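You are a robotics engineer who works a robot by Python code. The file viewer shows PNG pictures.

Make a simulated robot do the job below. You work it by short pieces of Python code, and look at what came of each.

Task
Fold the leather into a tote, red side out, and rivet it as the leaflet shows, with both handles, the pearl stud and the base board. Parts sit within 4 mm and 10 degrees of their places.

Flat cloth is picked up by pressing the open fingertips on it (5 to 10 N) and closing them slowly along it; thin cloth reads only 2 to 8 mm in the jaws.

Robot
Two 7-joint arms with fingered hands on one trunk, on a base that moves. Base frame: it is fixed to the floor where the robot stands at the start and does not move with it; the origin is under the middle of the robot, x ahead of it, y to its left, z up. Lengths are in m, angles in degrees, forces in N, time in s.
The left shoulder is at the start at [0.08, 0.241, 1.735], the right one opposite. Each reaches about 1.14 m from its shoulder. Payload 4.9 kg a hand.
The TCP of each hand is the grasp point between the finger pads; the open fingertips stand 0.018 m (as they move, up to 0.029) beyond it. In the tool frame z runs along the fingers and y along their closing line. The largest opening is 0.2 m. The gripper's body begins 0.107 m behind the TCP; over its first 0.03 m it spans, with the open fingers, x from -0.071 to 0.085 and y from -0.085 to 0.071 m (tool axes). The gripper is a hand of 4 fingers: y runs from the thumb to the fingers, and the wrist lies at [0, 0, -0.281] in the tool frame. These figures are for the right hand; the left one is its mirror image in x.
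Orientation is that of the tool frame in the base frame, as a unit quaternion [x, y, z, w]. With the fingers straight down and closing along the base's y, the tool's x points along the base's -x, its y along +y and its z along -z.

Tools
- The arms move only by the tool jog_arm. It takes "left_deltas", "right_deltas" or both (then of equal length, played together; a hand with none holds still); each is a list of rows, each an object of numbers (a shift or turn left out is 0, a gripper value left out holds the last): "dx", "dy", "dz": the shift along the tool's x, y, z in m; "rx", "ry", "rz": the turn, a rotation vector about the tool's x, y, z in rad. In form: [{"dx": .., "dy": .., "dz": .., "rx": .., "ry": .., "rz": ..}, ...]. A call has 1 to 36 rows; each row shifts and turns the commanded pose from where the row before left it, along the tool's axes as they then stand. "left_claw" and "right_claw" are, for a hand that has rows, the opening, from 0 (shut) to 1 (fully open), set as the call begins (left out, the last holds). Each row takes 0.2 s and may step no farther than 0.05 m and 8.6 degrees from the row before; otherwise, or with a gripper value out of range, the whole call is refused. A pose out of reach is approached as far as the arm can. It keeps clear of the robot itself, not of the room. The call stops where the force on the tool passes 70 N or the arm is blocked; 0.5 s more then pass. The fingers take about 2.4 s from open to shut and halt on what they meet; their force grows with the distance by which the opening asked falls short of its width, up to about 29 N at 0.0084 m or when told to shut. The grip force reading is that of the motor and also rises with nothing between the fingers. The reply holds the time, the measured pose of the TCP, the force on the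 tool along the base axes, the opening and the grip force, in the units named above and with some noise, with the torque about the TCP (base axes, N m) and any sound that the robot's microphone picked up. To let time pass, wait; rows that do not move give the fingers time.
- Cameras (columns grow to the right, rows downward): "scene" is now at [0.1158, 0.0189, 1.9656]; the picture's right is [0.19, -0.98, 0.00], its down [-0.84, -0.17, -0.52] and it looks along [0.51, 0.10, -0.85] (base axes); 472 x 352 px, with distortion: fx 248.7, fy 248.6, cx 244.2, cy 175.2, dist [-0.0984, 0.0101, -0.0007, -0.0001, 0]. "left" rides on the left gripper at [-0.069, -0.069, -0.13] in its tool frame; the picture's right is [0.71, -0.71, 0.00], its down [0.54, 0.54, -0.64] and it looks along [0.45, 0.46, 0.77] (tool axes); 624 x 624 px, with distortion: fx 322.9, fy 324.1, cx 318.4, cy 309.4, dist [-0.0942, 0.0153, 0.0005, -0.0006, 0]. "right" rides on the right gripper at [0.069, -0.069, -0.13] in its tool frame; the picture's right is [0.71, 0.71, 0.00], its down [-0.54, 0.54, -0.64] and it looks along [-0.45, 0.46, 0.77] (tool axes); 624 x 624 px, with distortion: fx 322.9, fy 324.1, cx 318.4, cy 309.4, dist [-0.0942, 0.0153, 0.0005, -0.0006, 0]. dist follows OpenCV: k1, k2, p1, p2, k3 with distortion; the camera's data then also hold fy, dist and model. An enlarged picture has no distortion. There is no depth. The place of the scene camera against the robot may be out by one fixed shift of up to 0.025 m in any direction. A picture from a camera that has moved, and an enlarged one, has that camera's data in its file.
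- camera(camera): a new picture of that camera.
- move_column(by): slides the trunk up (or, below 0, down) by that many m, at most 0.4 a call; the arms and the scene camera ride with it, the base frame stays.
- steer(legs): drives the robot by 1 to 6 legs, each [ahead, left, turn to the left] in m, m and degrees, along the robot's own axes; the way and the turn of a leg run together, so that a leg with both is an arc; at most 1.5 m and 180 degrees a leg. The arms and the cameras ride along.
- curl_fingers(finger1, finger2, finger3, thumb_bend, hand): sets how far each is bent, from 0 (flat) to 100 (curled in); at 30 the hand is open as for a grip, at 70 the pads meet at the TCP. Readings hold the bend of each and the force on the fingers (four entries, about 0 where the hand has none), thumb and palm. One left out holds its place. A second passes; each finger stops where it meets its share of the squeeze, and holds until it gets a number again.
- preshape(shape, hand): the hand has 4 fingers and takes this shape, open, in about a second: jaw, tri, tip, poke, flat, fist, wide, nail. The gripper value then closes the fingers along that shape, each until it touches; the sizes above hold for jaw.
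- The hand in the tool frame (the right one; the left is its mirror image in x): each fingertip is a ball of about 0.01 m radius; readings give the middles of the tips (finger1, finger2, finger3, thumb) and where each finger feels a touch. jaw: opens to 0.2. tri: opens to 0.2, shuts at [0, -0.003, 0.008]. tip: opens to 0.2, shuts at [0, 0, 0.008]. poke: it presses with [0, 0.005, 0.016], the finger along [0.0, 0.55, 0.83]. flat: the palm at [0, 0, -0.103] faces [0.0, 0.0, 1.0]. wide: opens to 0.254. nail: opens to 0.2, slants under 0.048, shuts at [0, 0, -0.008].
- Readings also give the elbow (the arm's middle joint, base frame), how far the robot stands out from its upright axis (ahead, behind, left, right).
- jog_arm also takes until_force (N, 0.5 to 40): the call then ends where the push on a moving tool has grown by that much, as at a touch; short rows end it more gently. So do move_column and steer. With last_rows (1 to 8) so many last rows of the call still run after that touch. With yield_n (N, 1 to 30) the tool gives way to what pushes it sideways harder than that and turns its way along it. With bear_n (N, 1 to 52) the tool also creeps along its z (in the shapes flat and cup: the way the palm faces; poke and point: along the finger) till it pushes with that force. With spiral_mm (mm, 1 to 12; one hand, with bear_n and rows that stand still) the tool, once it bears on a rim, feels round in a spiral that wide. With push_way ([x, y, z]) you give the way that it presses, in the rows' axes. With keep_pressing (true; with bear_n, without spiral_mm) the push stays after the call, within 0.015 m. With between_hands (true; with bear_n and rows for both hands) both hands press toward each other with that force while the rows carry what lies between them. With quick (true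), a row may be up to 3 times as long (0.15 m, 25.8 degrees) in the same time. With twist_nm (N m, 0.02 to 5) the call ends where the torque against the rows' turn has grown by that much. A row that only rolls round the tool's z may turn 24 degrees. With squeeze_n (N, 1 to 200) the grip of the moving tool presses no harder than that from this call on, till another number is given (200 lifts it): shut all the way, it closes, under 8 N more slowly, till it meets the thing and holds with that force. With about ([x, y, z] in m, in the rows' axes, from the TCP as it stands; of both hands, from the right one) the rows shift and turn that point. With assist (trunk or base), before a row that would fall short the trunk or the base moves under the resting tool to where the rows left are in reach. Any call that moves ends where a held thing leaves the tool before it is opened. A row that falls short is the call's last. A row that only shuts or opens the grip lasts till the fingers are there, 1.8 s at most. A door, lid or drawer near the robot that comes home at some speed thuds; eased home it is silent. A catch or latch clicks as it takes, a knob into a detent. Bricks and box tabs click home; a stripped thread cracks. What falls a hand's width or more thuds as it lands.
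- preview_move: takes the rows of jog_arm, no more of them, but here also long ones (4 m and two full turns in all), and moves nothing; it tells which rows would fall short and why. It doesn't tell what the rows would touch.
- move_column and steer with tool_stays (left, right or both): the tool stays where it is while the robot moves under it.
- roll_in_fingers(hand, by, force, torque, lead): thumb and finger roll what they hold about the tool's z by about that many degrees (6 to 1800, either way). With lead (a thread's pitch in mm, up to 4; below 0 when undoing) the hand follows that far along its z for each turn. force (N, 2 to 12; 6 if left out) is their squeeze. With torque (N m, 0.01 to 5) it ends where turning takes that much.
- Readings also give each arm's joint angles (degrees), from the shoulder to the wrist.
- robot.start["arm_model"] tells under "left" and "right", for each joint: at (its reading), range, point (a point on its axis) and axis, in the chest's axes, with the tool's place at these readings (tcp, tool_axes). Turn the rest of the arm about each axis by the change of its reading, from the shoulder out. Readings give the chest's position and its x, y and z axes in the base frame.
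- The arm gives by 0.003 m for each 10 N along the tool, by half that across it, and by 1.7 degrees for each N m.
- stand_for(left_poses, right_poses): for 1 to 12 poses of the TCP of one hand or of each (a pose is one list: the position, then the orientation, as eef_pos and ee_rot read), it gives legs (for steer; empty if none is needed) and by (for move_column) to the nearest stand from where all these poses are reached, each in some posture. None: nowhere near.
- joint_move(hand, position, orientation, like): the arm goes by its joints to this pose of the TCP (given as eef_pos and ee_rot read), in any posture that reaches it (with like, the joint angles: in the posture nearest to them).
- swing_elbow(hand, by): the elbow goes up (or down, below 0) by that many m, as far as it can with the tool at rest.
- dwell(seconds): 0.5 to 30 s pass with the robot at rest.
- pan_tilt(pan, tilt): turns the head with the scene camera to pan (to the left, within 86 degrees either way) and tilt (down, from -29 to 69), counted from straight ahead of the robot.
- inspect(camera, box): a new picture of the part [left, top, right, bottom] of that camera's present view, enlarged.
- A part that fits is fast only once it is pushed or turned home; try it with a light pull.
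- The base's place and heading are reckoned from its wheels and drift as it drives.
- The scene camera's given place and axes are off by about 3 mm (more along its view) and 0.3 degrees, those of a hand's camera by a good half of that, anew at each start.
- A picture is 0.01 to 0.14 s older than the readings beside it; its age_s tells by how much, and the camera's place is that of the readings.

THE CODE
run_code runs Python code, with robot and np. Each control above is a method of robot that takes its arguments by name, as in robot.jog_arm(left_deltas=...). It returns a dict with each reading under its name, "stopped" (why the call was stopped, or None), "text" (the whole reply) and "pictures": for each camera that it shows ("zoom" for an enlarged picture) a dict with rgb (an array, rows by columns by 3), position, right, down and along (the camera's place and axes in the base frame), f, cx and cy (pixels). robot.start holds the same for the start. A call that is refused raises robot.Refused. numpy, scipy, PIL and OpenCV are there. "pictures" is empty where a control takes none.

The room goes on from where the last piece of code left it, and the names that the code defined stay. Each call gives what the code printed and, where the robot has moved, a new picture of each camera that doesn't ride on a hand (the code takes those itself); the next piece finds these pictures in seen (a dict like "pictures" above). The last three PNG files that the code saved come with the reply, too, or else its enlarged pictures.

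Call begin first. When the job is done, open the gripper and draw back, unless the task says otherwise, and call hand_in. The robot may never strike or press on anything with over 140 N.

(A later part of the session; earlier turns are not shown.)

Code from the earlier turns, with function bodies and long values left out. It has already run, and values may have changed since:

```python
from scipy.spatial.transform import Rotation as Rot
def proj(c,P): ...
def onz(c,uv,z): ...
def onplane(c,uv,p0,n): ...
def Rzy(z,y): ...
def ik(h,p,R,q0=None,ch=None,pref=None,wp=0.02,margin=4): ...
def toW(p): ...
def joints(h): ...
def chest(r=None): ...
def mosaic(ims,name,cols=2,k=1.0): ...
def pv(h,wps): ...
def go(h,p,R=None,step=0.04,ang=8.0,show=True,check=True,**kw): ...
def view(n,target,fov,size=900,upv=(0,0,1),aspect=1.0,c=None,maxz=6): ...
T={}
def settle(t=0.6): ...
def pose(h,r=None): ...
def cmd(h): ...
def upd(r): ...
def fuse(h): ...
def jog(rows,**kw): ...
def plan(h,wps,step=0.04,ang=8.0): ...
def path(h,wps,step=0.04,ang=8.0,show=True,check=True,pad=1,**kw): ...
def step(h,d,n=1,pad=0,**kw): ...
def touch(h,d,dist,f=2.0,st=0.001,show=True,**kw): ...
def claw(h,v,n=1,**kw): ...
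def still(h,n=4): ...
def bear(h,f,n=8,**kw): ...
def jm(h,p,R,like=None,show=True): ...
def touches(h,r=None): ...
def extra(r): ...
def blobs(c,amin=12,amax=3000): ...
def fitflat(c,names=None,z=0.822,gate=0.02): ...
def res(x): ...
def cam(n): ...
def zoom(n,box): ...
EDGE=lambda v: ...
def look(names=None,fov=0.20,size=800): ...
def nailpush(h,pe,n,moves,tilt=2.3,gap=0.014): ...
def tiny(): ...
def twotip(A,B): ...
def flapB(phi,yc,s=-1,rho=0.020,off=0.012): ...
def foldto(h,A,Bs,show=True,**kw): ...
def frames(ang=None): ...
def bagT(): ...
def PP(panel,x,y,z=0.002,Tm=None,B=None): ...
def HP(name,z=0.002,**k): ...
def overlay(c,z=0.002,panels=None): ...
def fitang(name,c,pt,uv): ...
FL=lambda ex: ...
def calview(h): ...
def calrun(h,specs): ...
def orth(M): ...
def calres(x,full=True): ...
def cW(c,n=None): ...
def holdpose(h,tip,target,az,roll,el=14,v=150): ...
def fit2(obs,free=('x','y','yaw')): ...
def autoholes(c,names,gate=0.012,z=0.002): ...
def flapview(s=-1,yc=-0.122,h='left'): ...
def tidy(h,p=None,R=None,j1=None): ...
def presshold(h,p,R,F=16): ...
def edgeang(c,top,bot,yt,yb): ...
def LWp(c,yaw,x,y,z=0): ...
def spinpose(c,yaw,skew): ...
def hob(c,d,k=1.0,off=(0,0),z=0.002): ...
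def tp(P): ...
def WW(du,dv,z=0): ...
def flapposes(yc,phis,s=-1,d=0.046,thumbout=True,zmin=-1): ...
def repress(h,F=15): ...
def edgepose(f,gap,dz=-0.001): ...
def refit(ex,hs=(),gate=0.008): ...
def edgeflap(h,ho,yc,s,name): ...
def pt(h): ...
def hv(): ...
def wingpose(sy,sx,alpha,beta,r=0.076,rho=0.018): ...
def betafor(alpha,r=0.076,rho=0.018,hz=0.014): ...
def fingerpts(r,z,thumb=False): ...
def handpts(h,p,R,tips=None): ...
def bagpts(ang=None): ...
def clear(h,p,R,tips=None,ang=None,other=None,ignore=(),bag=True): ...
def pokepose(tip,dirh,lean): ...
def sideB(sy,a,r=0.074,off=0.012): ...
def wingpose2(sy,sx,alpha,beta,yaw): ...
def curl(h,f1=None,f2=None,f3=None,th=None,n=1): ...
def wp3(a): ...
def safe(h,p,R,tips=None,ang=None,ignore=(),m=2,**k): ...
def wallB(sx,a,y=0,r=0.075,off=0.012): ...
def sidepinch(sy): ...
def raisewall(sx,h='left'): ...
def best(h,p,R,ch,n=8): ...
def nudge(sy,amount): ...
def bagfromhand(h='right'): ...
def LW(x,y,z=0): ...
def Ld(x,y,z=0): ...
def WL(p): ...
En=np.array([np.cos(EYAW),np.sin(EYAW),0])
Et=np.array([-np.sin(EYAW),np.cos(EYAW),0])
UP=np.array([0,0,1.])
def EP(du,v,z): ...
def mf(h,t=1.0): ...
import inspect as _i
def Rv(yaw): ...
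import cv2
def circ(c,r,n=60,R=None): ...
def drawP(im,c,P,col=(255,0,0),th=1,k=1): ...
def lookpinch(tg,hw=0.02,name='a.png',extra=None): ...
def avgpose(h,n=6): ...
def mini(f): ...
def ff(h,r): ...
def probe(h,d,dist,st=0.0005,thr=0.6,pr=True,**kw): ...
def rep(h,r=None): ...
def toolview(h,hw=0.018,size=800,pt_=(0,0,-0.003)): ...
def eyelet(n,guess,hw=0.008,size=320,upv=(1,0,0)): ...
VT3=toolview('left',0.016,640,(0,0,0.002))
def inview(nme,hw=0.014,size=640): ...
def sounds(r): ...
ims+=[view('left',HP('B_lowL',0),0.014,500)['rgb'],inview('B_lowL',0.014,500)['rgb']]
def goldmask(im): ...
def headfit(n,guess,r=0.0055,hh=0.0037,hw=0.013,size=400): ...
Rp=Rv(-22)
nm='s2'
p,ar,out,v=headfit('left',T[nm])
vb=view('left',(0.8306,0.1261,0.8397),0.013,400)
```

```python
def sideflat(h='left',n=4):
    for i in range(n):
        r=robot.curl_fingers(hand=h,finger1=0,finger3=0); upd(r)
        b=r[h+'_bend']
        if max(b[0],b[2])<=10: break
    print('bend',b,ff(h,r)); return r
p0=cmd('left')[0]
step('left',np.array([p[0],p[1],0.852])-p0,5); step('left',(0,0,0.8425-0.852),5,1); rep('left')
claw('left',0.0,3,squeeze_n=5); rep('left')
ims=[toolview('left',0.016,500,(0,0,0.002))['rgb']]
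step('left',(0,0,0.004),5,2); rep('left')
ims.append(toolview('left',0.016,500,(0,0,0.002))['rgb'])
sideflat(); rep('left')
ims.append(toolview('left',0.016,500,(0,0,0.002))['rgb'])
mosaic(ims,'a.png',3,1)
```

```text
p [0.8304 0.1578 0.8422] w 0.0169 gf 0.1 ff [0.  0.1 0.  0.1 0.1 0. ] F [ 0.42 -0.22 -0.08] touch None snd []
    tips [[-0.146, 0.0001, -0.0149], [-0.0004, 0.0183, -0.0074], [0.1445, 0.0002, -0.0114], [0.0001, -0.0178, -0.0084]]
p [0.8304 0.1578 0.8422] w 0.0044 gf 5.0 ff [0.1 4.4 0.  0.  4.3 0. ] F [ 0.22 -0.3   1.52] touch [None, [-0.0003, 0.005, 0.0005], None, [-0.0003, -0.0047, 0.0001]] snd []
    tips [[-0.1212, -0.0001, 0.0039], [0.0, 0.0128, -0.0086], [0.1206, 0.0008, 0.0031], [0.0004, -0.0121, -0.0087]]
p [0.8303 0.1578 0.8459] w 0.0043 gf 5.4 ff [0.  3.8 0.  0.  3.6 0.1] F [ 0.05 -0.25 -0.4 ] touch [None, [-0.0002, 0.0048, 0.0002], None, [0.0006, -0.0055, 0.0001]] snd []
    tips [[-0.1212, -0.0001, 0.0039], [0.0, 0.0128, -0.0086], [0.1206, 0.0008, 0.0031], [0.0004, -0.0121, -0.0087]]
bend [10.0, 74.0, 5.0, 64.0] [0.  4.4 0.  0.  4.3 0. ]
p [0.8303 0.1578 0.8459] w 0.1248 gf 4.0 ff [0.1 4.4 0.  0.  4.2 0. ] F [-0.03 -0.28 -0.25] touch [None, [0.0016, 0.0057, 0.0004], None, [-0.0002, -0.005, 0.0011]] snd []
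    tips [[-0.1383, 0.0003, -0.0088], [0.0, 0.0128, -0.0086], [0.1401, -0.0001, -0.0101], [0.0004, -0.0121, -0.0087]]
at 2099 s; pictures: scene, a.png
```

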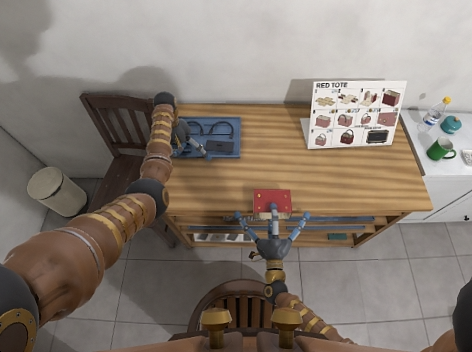

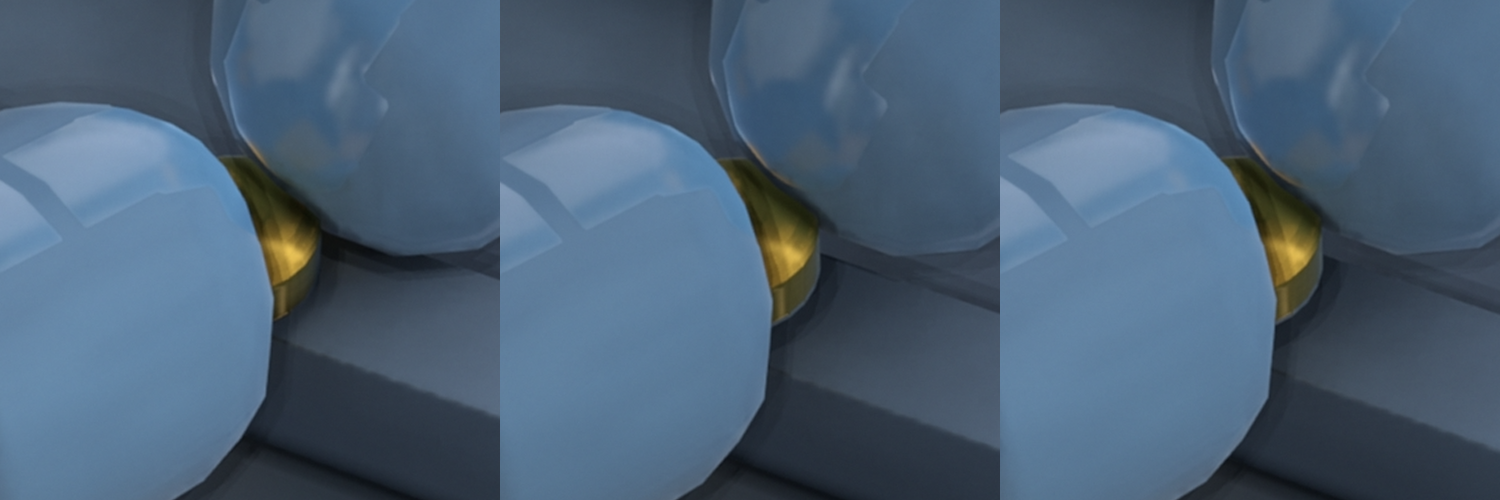

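```python
from scipy.ndimage import map_coordinates
def heldfit(h='left',r=0.00545,hh=0.0036,zr=0.0004,rng=0.0025,v=None,hw=0.012):
    p,R=pose(h)
    if v is None: v=toolview(h,hw,600,(0,0,0.002))
    else: p,R=v['pose']
    im=cv2.GaussianBlur(v['rgb'].astype(np.float32),(0,0),1.2)
    gx=cv2.Sobel(im,cv2.CV_32F,1,0,ksize=3); gy=cv2.Sobel(im,cv2.CV_32F,0,1,ksize=3)
    # azimuth (tool) of the camera: 225 deg; visible sector of the head is about 150..215 deg
    a=np.radians(np.linspace(150,205,14)); U=np.c_[np.cos(a),np.sin(a),0*a]
    a2=np.radians(np.linspace(165,205,10)); U2=np.c_[np.cos(a2),np.sin(a2),0*a2]
    def score(x,y):
        s=0
        for UU,z in ((U,zr),(U2,zr+hh)):
            P=p+R.apply(UU*r+[x,y,z]); q=proj(v,P); t=np.gradient(q,axis=0); n=np.c_[t[:,1],-t[:,0]]; n/=np.linalg.norm(n,axis=1)[:,None]
            g=np.stack([map_coordinates(gx[...,k],q[:,::-1].T,order=1)*n[:,0]+map_coordinates(gy[...,k],q[:,::-1].T,order=1)*n[:,1] for k in range(3)],1)
            s+=np.sqrt(np.linalg.norm(g,axis=1)).mean()
        return s
    bst=max(((score(x,y),x,y) for x in np.arange(-rng,rng,0.0002) for y in np.arange(-0.0014,0.0015,0.0002)))
    bst=max(((score(x,y),x,y) for x in bst[1]+np.arange(-4,5)*5e-5 for y in bst[2]+np.arange(-4,5)*5e-5))
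    out=v['rgb'].copy(); x,y=bst[1:]
    drawP(out,v,p+R.apply(circ((x,y,zr),r))); drawP(out,v,p+R.apply(circ((x,y,zr+hh),r)),(0,255,0))
    return np.array([x,y]),out
xy1,o1=heldfit(v=VT3); print('first rivet',xy1)
step('left',(0,0,0.008),8,1)
go('left',(0.8303,0.1578,0.925),Rp,step=0.012,show=False)
Ri=Rv(10)
go('left',(0.60,-0.145,0.925),Ri,step=0.018,show=False); settle(0.6); rep('left')
xy2,o2=heldfit(); print('second',xy2)
p,R=pose('left'); VR=view('right',p+R.apply((0,0,0.005)),0.012,600)
mosaic([cv2.resize(o1,(600,600)),o2,VR['rgb']],'a.png',3,1)
```

```text
first rivet [-0.      0.0003]
p [ 0.6005 -0.1442  0.9268] w 0.1248 gf 3.9 ff [0.  4.2 0.  0.  4.3 0. ] F [-0.33 -0.08 -0.11] touch [None, [0.001, 0.0059, -0.0006], None, [-0.0001, -0.0054, 0.0016]] snd []
    tips [[-0.1383, 0.0003, -0.0088], [0.0, 0.0128, -0.0086], [0.1401, -0.0001, -0.0101], [0.0004, -0.0121, -0.0087]]
second [ 0.0011 -0.    ]
at 2110 s; pictures: scene, a.png
```

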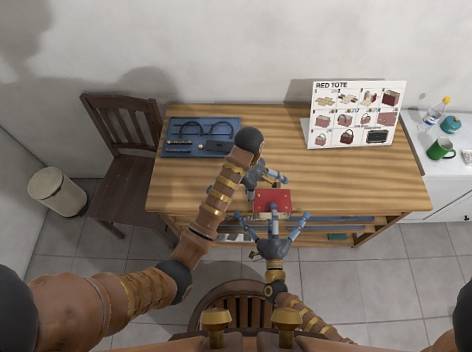

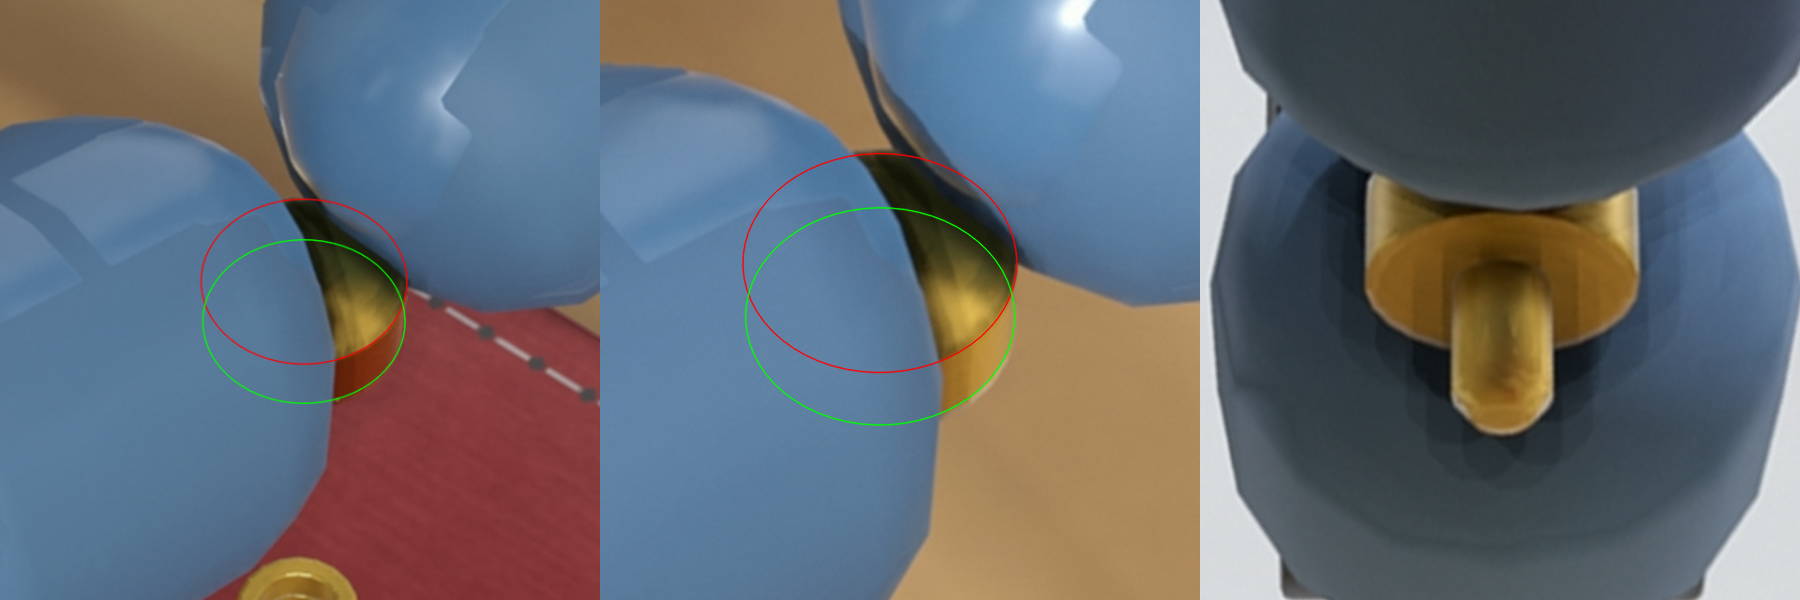

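```python
def holesfit(names,z0,cam_='left',guess=None):
    obs={}; ims=[]
    for nme in names:
        v,uv,e,out=eyelet(cam_,HP(nme,0) if guess is None else guess[nme]); ims.append(out)
        if uv is not None: obs[nme]=(v,uv)
    P={k:onz(v,uv,z0) for k,(v,uv) in obs.items()}
    ks=list(P); num=den=0
    for i in range(len(ks)):
        for j in range(i):
            d0=np.linalg.norm(HP(ks[i],0)-HP(ks[j],0)); d=np.linalg.norm(P[ks[i]]-P[ks[j]]); num+=d0*d; den+=d*d
    z=z0
    if den>0:
        cz=obs[ks[0]][0]['position'][2]; z=cz-(cz-z0)*num/den
    print('z fit',round(z,4),{k:np.round(P[k],4).tolist() for k in P})
    return obs,z,ims
hR=HP('B_lowR',0)
go('left',(hR[0],hR[1],0.928),Ri,step=0.015,show=False); settle(0.5)
obs,z,ims=holesfit(['B_lowR','B_topL','B_topR'],0.893)
xy2,o2=heldfit(); print(xy2, cmd('left')[0])
mosaic(ims+[cv2.resize(o2,(320,320))],'a.png',4,1)
```

```text
z fit 0.893 {'B_topR': [0.5372, -0.2892, 0.893]}
[0.0011 0.    ] [ 0.5849 -0.2896  0.9273]
at 2113 s; pictures: scene, a.png
```

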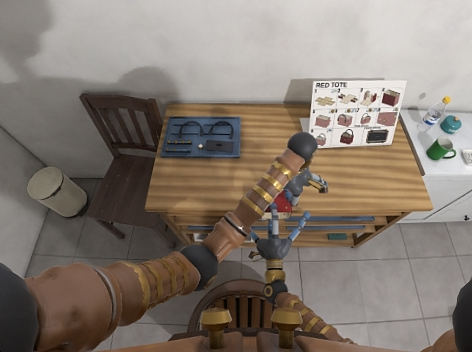

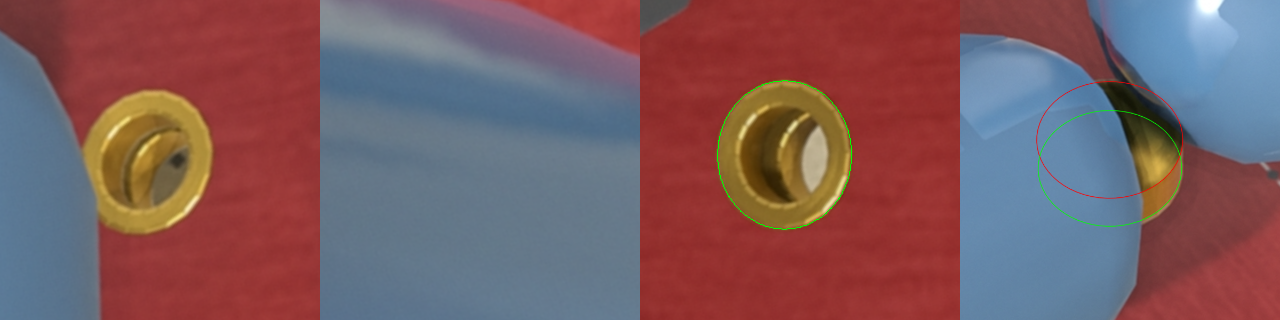

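```python
step('left',(0,0,0.007),3,2)
obs,z,ims=holesfit(['B_lowR','B_topR'],0.893)
print(cmd('left')[0])
def aim(hole,xy,ztip,h='left',L=0.0104,n=None):
    p,R=cmd(h); tip=p+R.apply((xy[0],xy[1],L)); ax=R.apply((0,0,1))
    tgt=np.array(hole)-ax*ztip
    d=tgt-tip; n=n or max(2,int(np.linalg.norm(d)/0.004)+1)
    return step(h,d,n,2)
mosaic(ims,'a.png',2,1)
```

```text
z fit 0.8934 {'B_lowR': [0.585, -0.2882, 0.893], 'B_topR': [0.5369, -0.2889, 0.893]}
[ 0.585  -0.29    0.9343]
at 2114 s; pictures: scene, a.png
```

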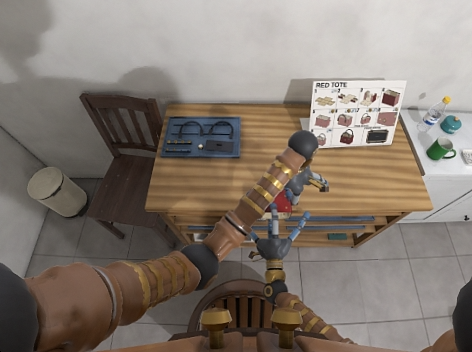

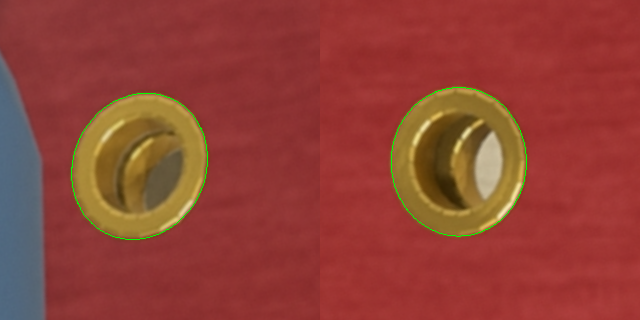

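```python
def insert(h='left',depth=0.0064,gap=0.002,fmax=7,st=0.0005,early=0.9,pr=True):
    """tip starts gap above the surface; steps along the tool z"""
    r=still(h,3); f0=ff(h,r); F0=toW(r[h+'_mean force']); ax=cmd(h)[1].apply((0,0,1)); s=0; hi=0
    while s<gap+depth+0.005:
        r=jog({h:[{'dz':st},{},{},{}]}); s+=st
        F=toW(r[h+'_mean force'])-F0; fa=-F@ax; df=np.abs(ff(h,r)-f0).sum(); sn=sounds(r)
        if pr and (df>0.45 or fa>0.7 or sn): print('in %.1f'%((s-gap)*1000),'F',np.round(F,1),'ff',ff(h,r),sn)
        if sn: return 'sound',s-gap,sn
        if s-gap<depth-0.0015 and (df>early or fa>1.6): return 'early',s-gap,None
        if fa>fmax: return 'force',s-gap,None
    return 'none',s-gap,None
hole=onz(*obs['B_lowR'],0.8933)+[-0.0001,-0.0001,0]
aim(hole,xy2,0.002); rep('left')
ims=[toolview('left',0.016,500,(0,0,0.004))['rgb']]
res=insert(); print(res)
ims+=[toolview('left',0.016,500,(0,0,0.004))['rgb'],inview('B_lowR',0.014,500)['rgb']]
mosaic(ims,'a.png',3,1)
```

```text
p [ 0.5849 -0.2897  0.9055] w 0.1248 gf 3.8 ff [0.  4.1 0.  0.  4.2 0. ] F [ 0.   -0.4   0.18] touch [None, [0.0009, 0.0054, 0.0007], None, [0.0006, -0.0045, 0.0016]] snd []
    tips [[-0.1383, 0.0003, -0.0088], [0.0, 0.0128, -0.0086], [0.1401, -0.0001, -0.0101], [0.0006, -0.0111, -0.008]]
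in 0.0 F [-0.   0.2 -0.6] ff [0.1 4.1 0.  0.1 4.1 0. ] []
in 3.5 F [-0.4 -0.3 -0.2] ff [0.  3.9 0.  0.  4.8 0. ] []
('early', 0.0035000000000000014, None)
at 2127 s; pictures: scene, a.png
```

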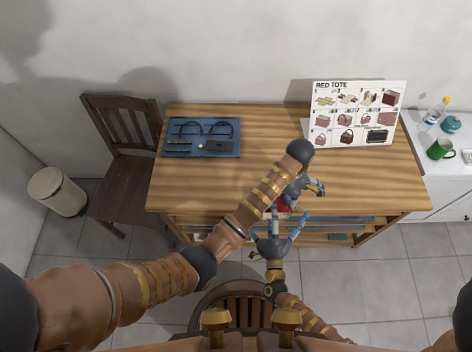

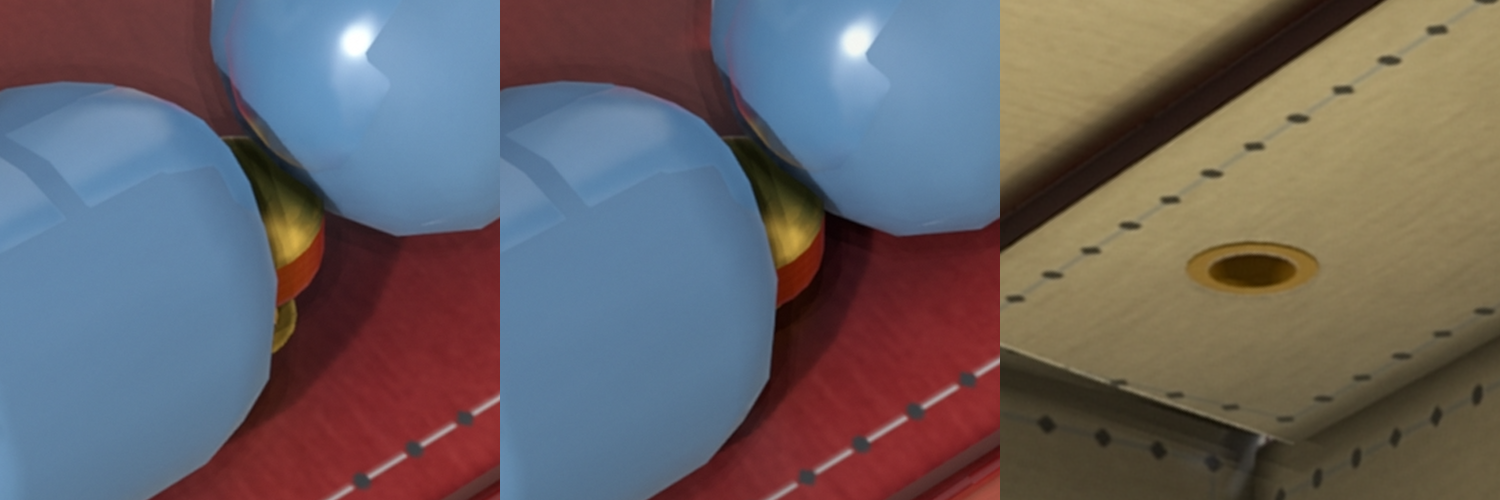

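```python
ims=[]
for i in range(12):
    r=jog({'left':[{'dz':0.0005},{},{},{}]}); F=toW(r['left_mean force'])
    print(np.round(cmd('left')[0],4),np.round(F,1),ff('left',r),sounds(r))
    if i%2==1 or sounds(r): ims.append(inview('B_lowR',0.012,400)['rgb'])
    if sounds(r) or F[2]>6: break
mosaic(ims,'a.png',3,1)
```

```text
[ 0.5849 -0.2898  0.8993] [-0.4  0.8  0.3] [0.  3.8 0.  0.  4.6 0.1] []
[ 0.5849 -0.2898  0.8988] [-0.1  0.4  0.6] [0.  4.1 0.1 0.  4.4 0.1] []
[ 0.5849 -0.2898  0.8983] [-0.3  0.5  0.8] [0.  4.1 0.  0.  4.5 0.1] []
[ 0.5849 -0.2899  0.8978] [-0.2  0.2  0.3] [0.  4.3 0.1 0.  4.4 0. ] []
[ 0.585  -0.2899  0.8973] [-0.   0.4  0.6] [0.  4.7 0.1 0.  4.8 0. ] []
[ 0.5849 -0.2899  0.8967] [0.2 0.2 0.9] [0.  4.8 0.  0.  4.9 0.1] []
[ 0.5849 -0.2899  0.8963] [0.4 0.1 1.9] [0.  5.5 0.  0.  5.2 0. ] []
[ 0.5849 -0.2899  0.8958] [-0.2 -0.8  3.8] [0.  6.2 0.  0.  6.3 0. ] ['heard: snap']
at 2134 s; pictures: scene, a.png
```

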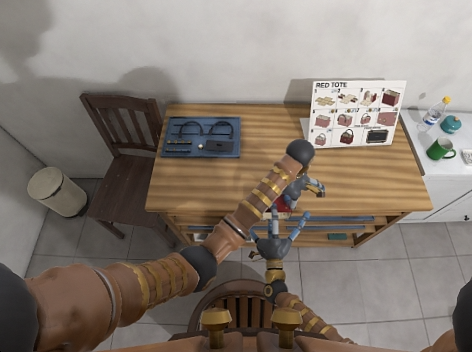

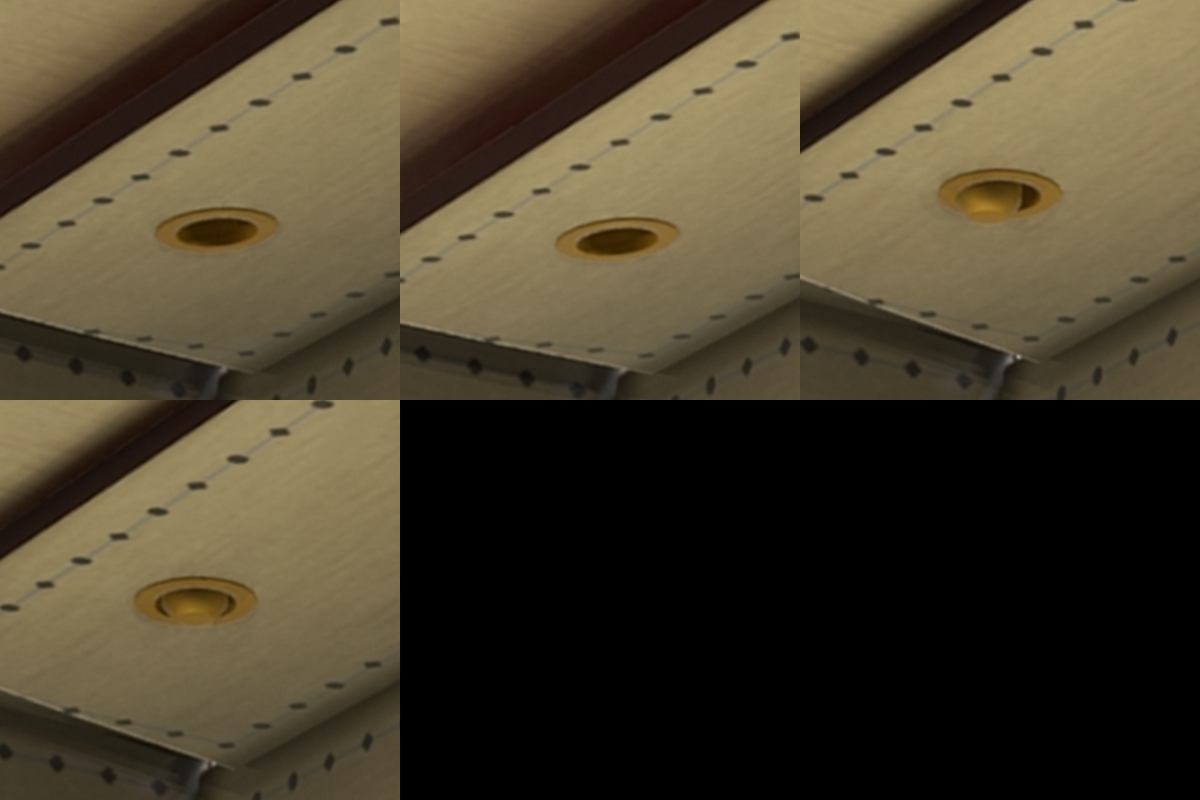

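```python
def release(h='left',w=0.09,back=0.0015,up=0.03):
    jog({h:[{'dz':-back/2}]*2+[{}]}); claw(h,w,3); jog({h:[{'dz':-up/6}]*6+[{}]})
release(); rep('left'); rep('right')
go('left',(0.66,-0.15,0.945),Rv(0),show=False); settle(0.5)
a=view('left',(0.565,-0.24,0.893),0.09,800,upv=(1,0,0)); b=view('right',(0.56,-0.24,0.865),0.095,800)
mosaic([a['rgb'],b['rgb']],'a.png',2,1)
```

```text
p [ 0.5847 -0.2899  0.9271] w 0.0183 gf 0.1 ff [0.  0.1 0.1 0.1 0.  0. ] F [0.2  0.13 0.2 ] touch None snd []
    tips [[-0.1452, 0.0001, -0.0131], [-0.0002, 0.019, -0.0078], [0.1454, 0.0004, -0.0124], [-0.0003, -0.0177, -0.008]]
p [ 0.5282 -0.2395  0.8579] w 0.0691 gf 3.1 ff [0.  3.4 0.  0.1 3.3 0.1] F [0.24 0.69 0.71] touch [None, [-0.001, 0.0346, 0.009], None, [0.0006, -0.0374, 0.008]] snd []
    tips [[0.1316, -0.0002, -0.0017], [0.0, 0.0426, 0.0089], [-0.1315, -0.0005, -0.0034], [0.001, -0.0461, 0.0081]]
at 2142 s; pictures: scene, a.png
```

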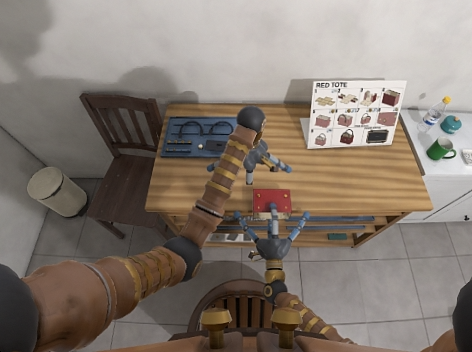

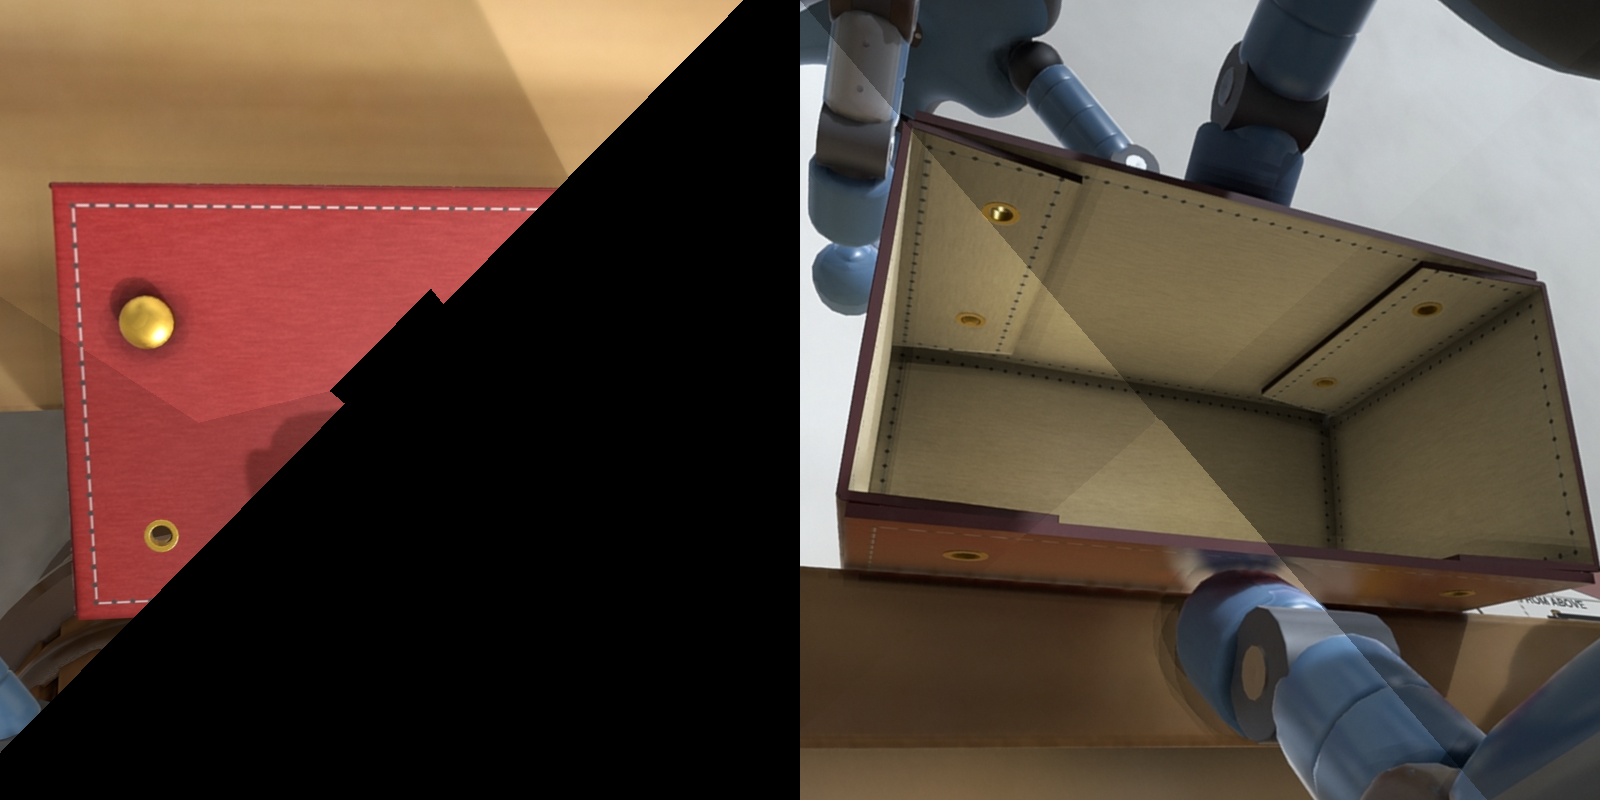

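```python
go('left',(0.74,0.10,0.94),Rv(-22),show=False)
r=still('right',2); print({k:v for k,v in r.items() if 'allow' in k})
def bagview(size=600): 
    p,R=pose('right'); return view('right',p+R.apply((0,0,0.03)),0.1,size,upv=R.apply((0,1,0)))
B0=bagview()
step('right',(0,0,0.01),5,1); rep('right')
step('right',(-0.01,0,0.065),10,2); rep('right'); print(joints('right'))
B1=bagview()
mosaic([B0['rgb'],B1['rgb']],'a.png',2,1)
print(robot.preview_move(right_deltas=[{'rz':-np.pi/4}]*4)['text'])
print(robot.preview_move(right_deltas=[{'rz':np.pi/4}]*4)['text'])
```

```text
{"right joints allow a turn about the tool's z of": [40.0, -150.0]}
p [ 0.5282 -0.2393  0.868 ] w 0.0704 gf 2.7 ff [0.1 3.  0.  0.1 3.8 0. ] F [-0.14 -0.22 -0.5 ] touch [None, [-0.0005, 0.035, 0.0074], None, [-0.0001, -0.0396, 0.0075]] snd []
    tips [[0.1316, -0.0002, -0.0017], [0.0003, 0.0431, 0.0072], [-0.1315, -0.0005, -0.0034], [-0.0004, -0.0472, 0.0073]]
p [ 0.5179 -0.2391  0.933 ] w 0.0695 gf 2.7 ff [0.  2.8 0.1 0.  3.4 0.1] F [ 0.01  0.17 -0.55] touch [None, [0.0016, 0.0352, 0.0088], None, [-0.0001, -0.0382, 0.0082]] snd []
    tips [[0.1316, -0.0002, -0.0017], [0.0011, 0.0425, 0.0088], [-0.1315, -0.0005, -0.0034], [-0.0004, -0.0472, 0.0073]]
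[ -28.7  -32.3   -9.6   96.6 -123.5  -45.9  127. ]
every row is in reach
right fingertips at the last pose, as now bent (base frame): [[0.621, -0.139, 0.933], [0.579, -0.015, 0.89], [0.514, 0.102, 0.933], [0.577, -0.014, 0.98]]
right hand would fall short: row 2, 3, 4 (row 2: joint 7 at its end (1 is at the shoulder); short by 0.0 m and 34.0 degrees; another posture of the arm reaches the last pose; with assist the robot looks for a place from which the rows are in reach)
right fingertips at the last pose, as now bent (base frame): [[0.621, -0.139, 0.933], [0.579, -0.015, 0.89], [0.514, 0.102, 0.933], [0.577, -0.014, 0.98]]
at 2150 s; pictures: scene, a.png
```

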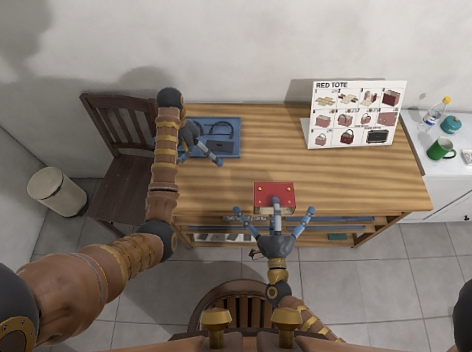

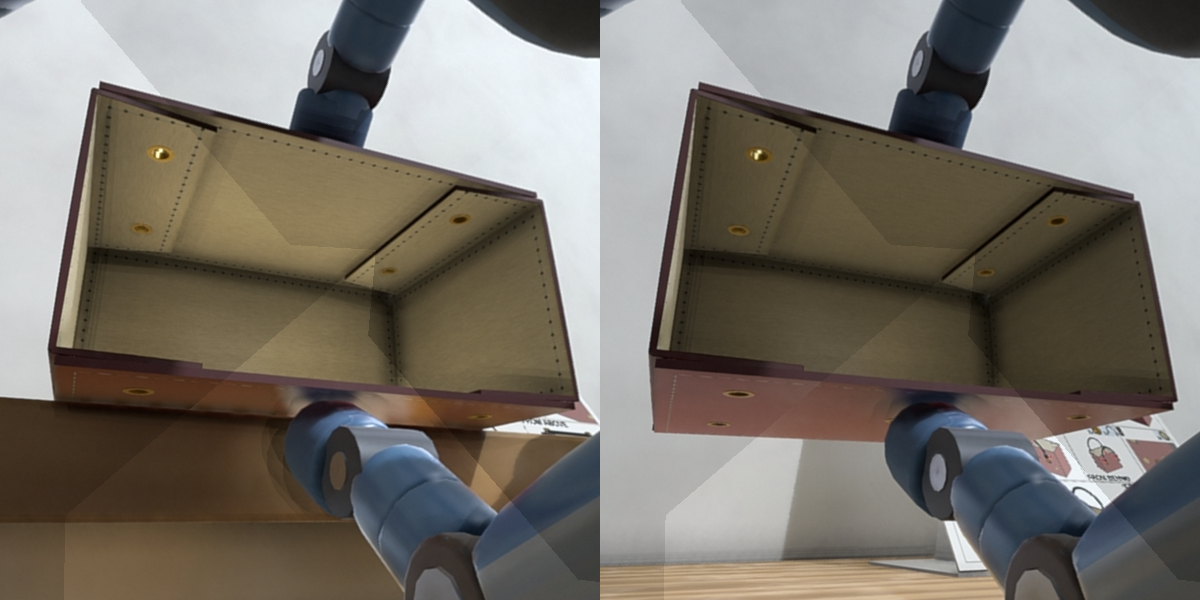

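```python
ims=[]
def holeT(v,uv,y): 
    p,R=v['pose']; return R.inv().apply(onplane(v,uv,p+R.apply((0,y,0)),R.apply((0,1,0)))-p)
for k in range(3):
    jog({'right':[{'rz':-np.radians(5)}]*4+[{}]*2}); b=bagview(); ims.append(b['rgb']); rep('right')
mosaic([B1['rgb']]+ims,'a.png',2,1)
```

```text
p [ 0.5175 -0.2388  0.9331] w 0.0701 gf 2.8 ff [0.  3.  0.  0.  3.7 0. ] F [-0.17  0.07 -0.8 ] touch [None, [0.0, 0.0345, 0.0081], None, [0.0002, -0.0382, 0.0081]] snd []
    tips [[0.1316, -0.0002, -0.0017], [0.0, 0.0431, 0.008], [-0.1315, -0.0005, -0.0034], [-0.0004, -0.0472, 0.0073]]
p [ 0.5174 -0.2388  0.9329] w 0.0695 gf 3.1 ff [0.  2.8 0.  0.  3.2 0.1] F [-0.09  0.08 -0.73] touch [None, [0.0018, 0.0343, 0.009], None, [0.0006, -0.0395, 0.0074]] snd []
    tips [[0.1316, -0.0002, -0.0017], [0.0013, 0.0429, 0.0084], [-0.1315, -0.0005, -0.0034], [-0.0004, -0.0472, 0.0073]]
p [ 0.5174 -0.2391  0.9328] w 0.0704 gf 3.3 ff [0.  3.  0.1 0.  3.5 0. ] F [ 0.14  0.23 -0.58] touch [None, [0.0005, 0.0348, 0.0086], None, [0.0, -0.0391, 0.0079]] snd []
    tips [[0.1316, -0.0002, -0.0017], [-0.0002, 0.0432, 0.0077], [-0.1315, -0.0005, -0.0034], [-0.0004, -0.0472, 0.0073]]
at 2157 s; pictures: scene, a.png
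```

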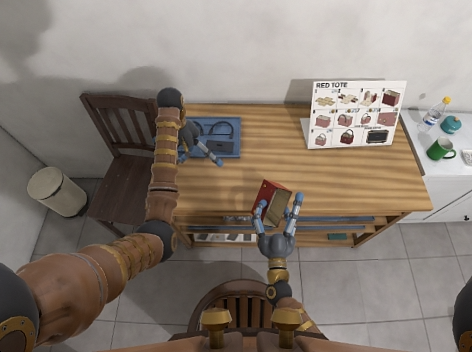

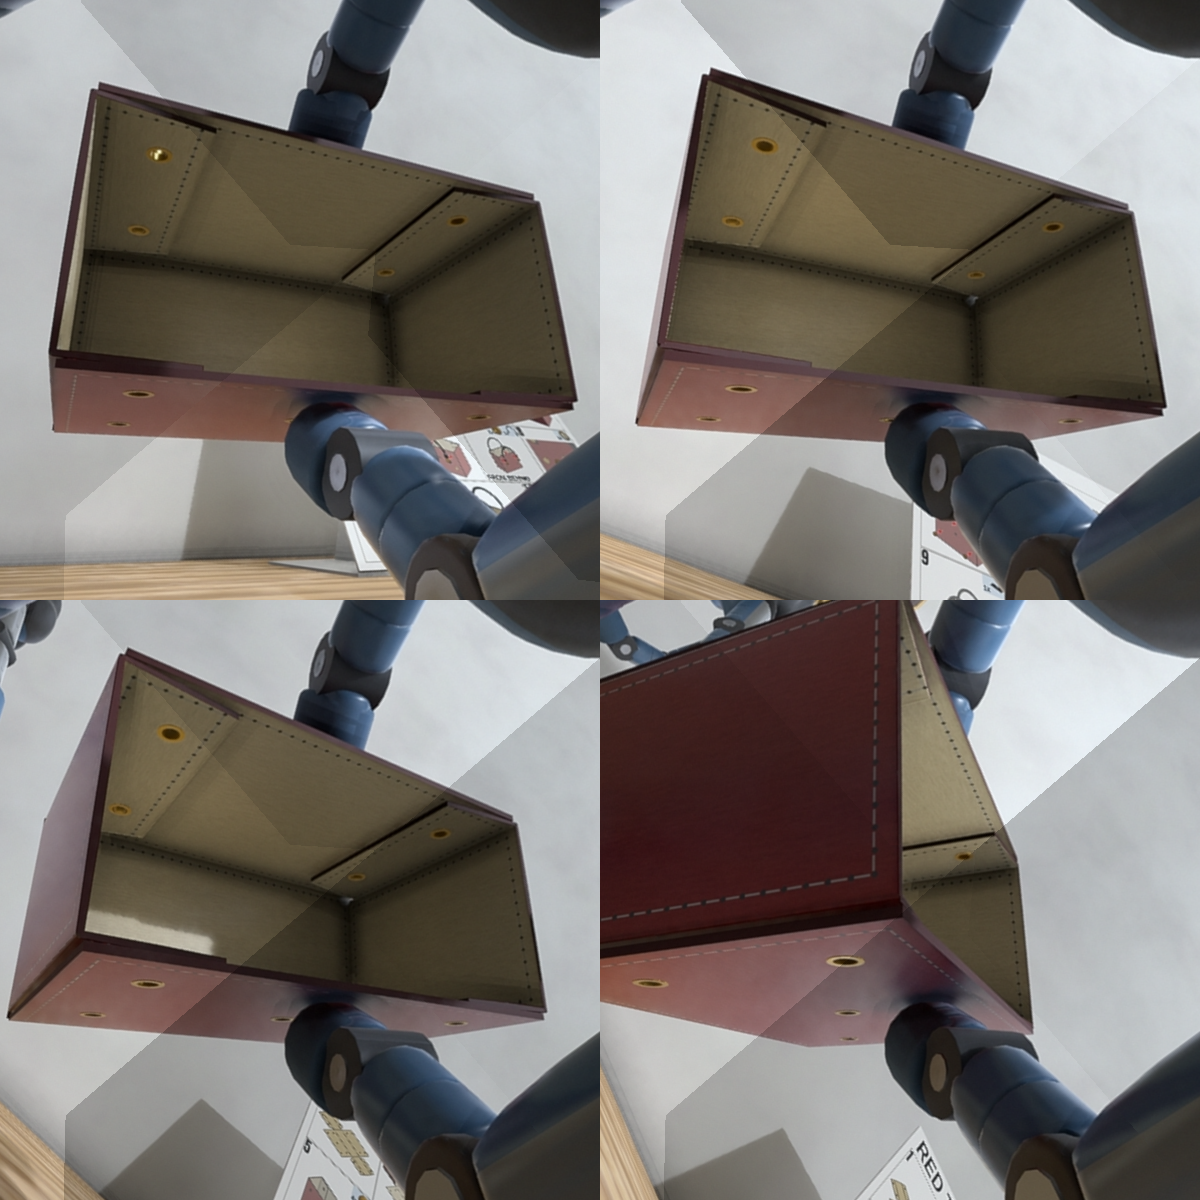

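```python
print(mini(pv)); print(mini(path)); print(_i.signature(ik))
p,R=cmd('right'); ch=chest()
def track(h,wps,q=None,n=12):
    q=joints(h) if q is None else q; p,R=cmd(h); out=[]
    from scipy.spatial.transform import Slerp
    for p2,R2 in wps:
        sl=Slerp([0,1],Rot.concatenate([R,R2]))
        for t in np.linspace(0,1,n+1)[1:]:
            res=ik(h,p+(np.array(p2)-p)*t,sl(t),q,ch); q=res[0]
        print(np.round(p2,3),np.round(q),res[1:]); p,R=np.array(p2),R2
    return q
Rpitch=lambda a: Rot.from_rotvec(np.radians(a)*np.array(Et)*np.sign(Et[1]))
W1=[((0.56,-0.24,0.955),Rpitch(30)*R),((0.62,-0.24,0.955),Rpitch(60)*R),((0.70,-0.24,0.95),Rpitch(90)*R)]
print((Rpitch(90)*R).as_matrix().round(2))
W2=[((0.70,-0.24,0.95),Rv(120)),((0.70,-0.24,0.95),Rv(180+0.92))]
Rh2=Rzy(En,-UP)
W3=[((0.62,-0.24,0.93),Rpitch(60)*Rh2),((0.56,-0.24,0.92),Rpitch(30)*Rh2),((0.53,-0.24,0.88),Rh2)]
try: track('right',W1+W2+W3)
except Exception as e: print('err',e)
tiny()
```

```text
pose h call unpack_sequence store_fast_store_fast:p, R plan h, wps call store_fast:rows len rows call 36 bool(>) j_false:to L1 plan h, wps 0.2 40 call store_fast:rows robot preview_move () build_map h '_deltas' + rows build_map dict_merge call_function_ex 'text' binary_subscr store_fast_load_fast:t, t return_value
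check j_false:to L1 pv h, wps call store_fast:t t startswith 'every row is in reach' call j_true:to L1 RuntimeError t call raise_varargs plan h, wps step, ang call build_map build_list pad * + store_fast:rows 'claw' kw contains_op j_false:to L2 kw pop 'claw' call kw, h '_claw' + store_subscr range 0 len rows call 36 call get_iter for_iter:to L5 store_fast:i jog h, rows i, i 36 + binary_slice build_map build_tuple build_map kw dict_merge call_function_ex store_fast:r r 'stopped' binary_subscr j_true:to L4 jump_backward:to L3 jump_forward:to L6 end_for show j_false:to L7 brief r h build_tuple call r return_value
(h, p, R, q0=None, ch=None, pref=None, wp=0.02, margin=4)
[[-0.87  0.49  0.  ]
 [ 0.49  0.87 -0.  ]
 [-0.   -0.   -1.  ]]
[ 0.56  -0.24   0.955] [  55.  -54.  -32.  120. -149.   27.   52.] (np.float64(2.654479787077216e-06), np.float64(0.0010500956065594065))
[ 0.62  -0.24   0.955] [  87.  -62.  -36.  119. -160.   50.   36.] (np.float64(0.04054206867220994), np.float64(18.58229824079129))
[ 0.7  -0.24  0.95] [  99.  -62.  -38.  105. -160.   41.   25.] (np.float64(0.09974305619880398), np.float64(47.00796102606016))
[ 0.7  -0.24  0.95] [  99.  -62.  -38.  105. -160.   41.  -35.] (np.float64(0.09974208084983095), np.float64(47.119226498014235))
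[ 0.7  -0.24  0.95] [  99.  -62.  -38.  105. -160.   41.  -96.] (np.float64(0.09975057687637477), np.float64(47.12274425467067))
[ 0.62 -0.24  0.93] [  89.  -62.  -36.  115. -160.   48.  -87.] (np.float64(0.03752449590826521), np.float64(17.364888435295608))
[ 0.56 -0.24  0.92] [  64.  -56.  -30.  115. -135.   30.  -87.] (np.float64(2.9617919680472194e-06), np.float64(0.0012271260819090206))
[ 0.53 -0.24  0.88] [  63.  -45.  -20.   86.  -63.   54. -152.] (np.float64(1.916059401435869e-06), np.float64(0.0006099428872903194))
at 2157 s; pictures: tiny.png
```

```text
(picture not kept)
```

```python
print(pv('right',W1)[:400]); print(pv('right',W1+W2)[:400])
ims=[]
for w in W1:
    go('right',w[0],w[1],step=0.015,ang=4,show=False); print(joints('right')); ims.append(bagview(500)['rgb'])
rep('right'); mosaic(ims,'a.png',3,1)
```

```text
every row is in reach
right fingertips at the last pose, as now bent (base frame): [[0.607, 0.068, 0.952], [0.743, 0.096, 0.942], [0.869, 0.038, 0.954], [0.733, 0.006, 0.943]]
every row is in reach
right fingertips at the last pose, as now bent (base frame): [[0.792, -0.068, 0.953], [0.699, 0.036, 0.943], [0.685, 0.174, 0.953], [0.781, 0.072, 0.943]]
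[-12.4 -32.7 -13.  120.8 -42.8 -36.5 -17.3]
[-14.5 -11.2  -6.4 120.9 -12.  -81.  -40. ]
[ -11.2   16.1   -3.    94.5    0.4 -110.3  -45.7]
p [ 0.6993 -0.24    0.9498] w 0.0692 gf 2.8 ff [0.  2.8 0.  0.1 2.8 0. ] F [ 0.08  0.14 -0.85] touch [None, [-0.0004, 0.0352, 0.0083], None, [0.0007, -0.0385, 0.008]] snd []
    tips [[0.1316, -0.0002, -0.0017], [0.0002, 0.0425, 0.0088], [-0.1315, -0.0005, -0.0034], [0.0001, -0.0466, 0.0083]]
at 2166 s; pictures: scene, a.png
```

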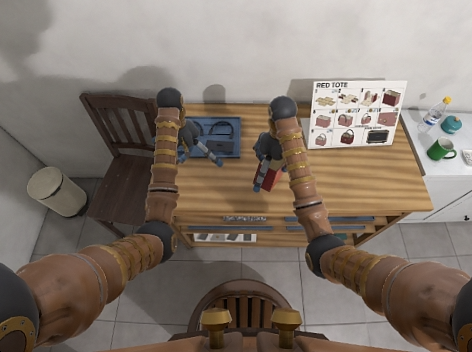

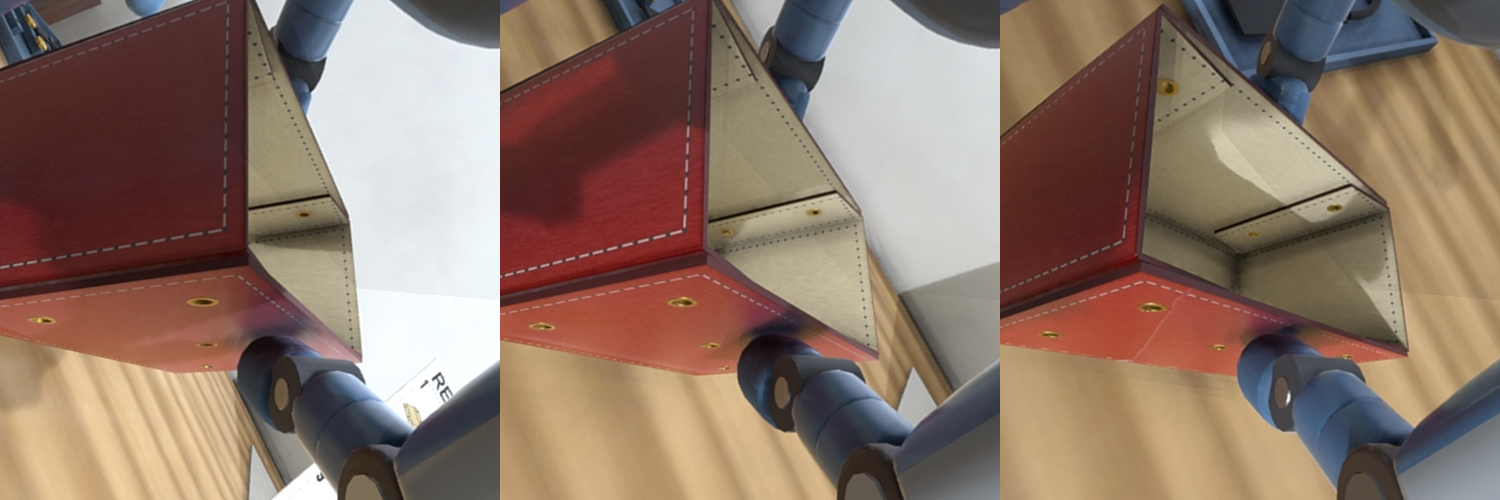

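```python
def frontholes(size=900):
    p,R=pose('right')
    # rectified picture of the wall on the thumb's side, in tool x,z
    v=view('right',p+R.apply((0,-0.037,0.03)),0.11,size,upv=R.apply((0,1,0)))
    xs=np.linspace(0.11,-0.11,660); zs=np.linspace(-0.09,0.13,660); X,Z=np.meshgrid(xs,zs)
    P=p+R.apply(np.c_[X.ravel(),np.full(X.size,-0.0375),Z.ravel()]); q=proj(v,P).reshape(660,660,2).astype(np.float32)
    return cv2.remap(v['rgb'],q[...,0],q[...,1],cv2.INTER_CUBIC)
a=frontholes(); settle(10); b=frontholes()
mosaic([a,b],'a.png',2,1)
```

```text
at 2176 s; pictures: scene, a.png
```

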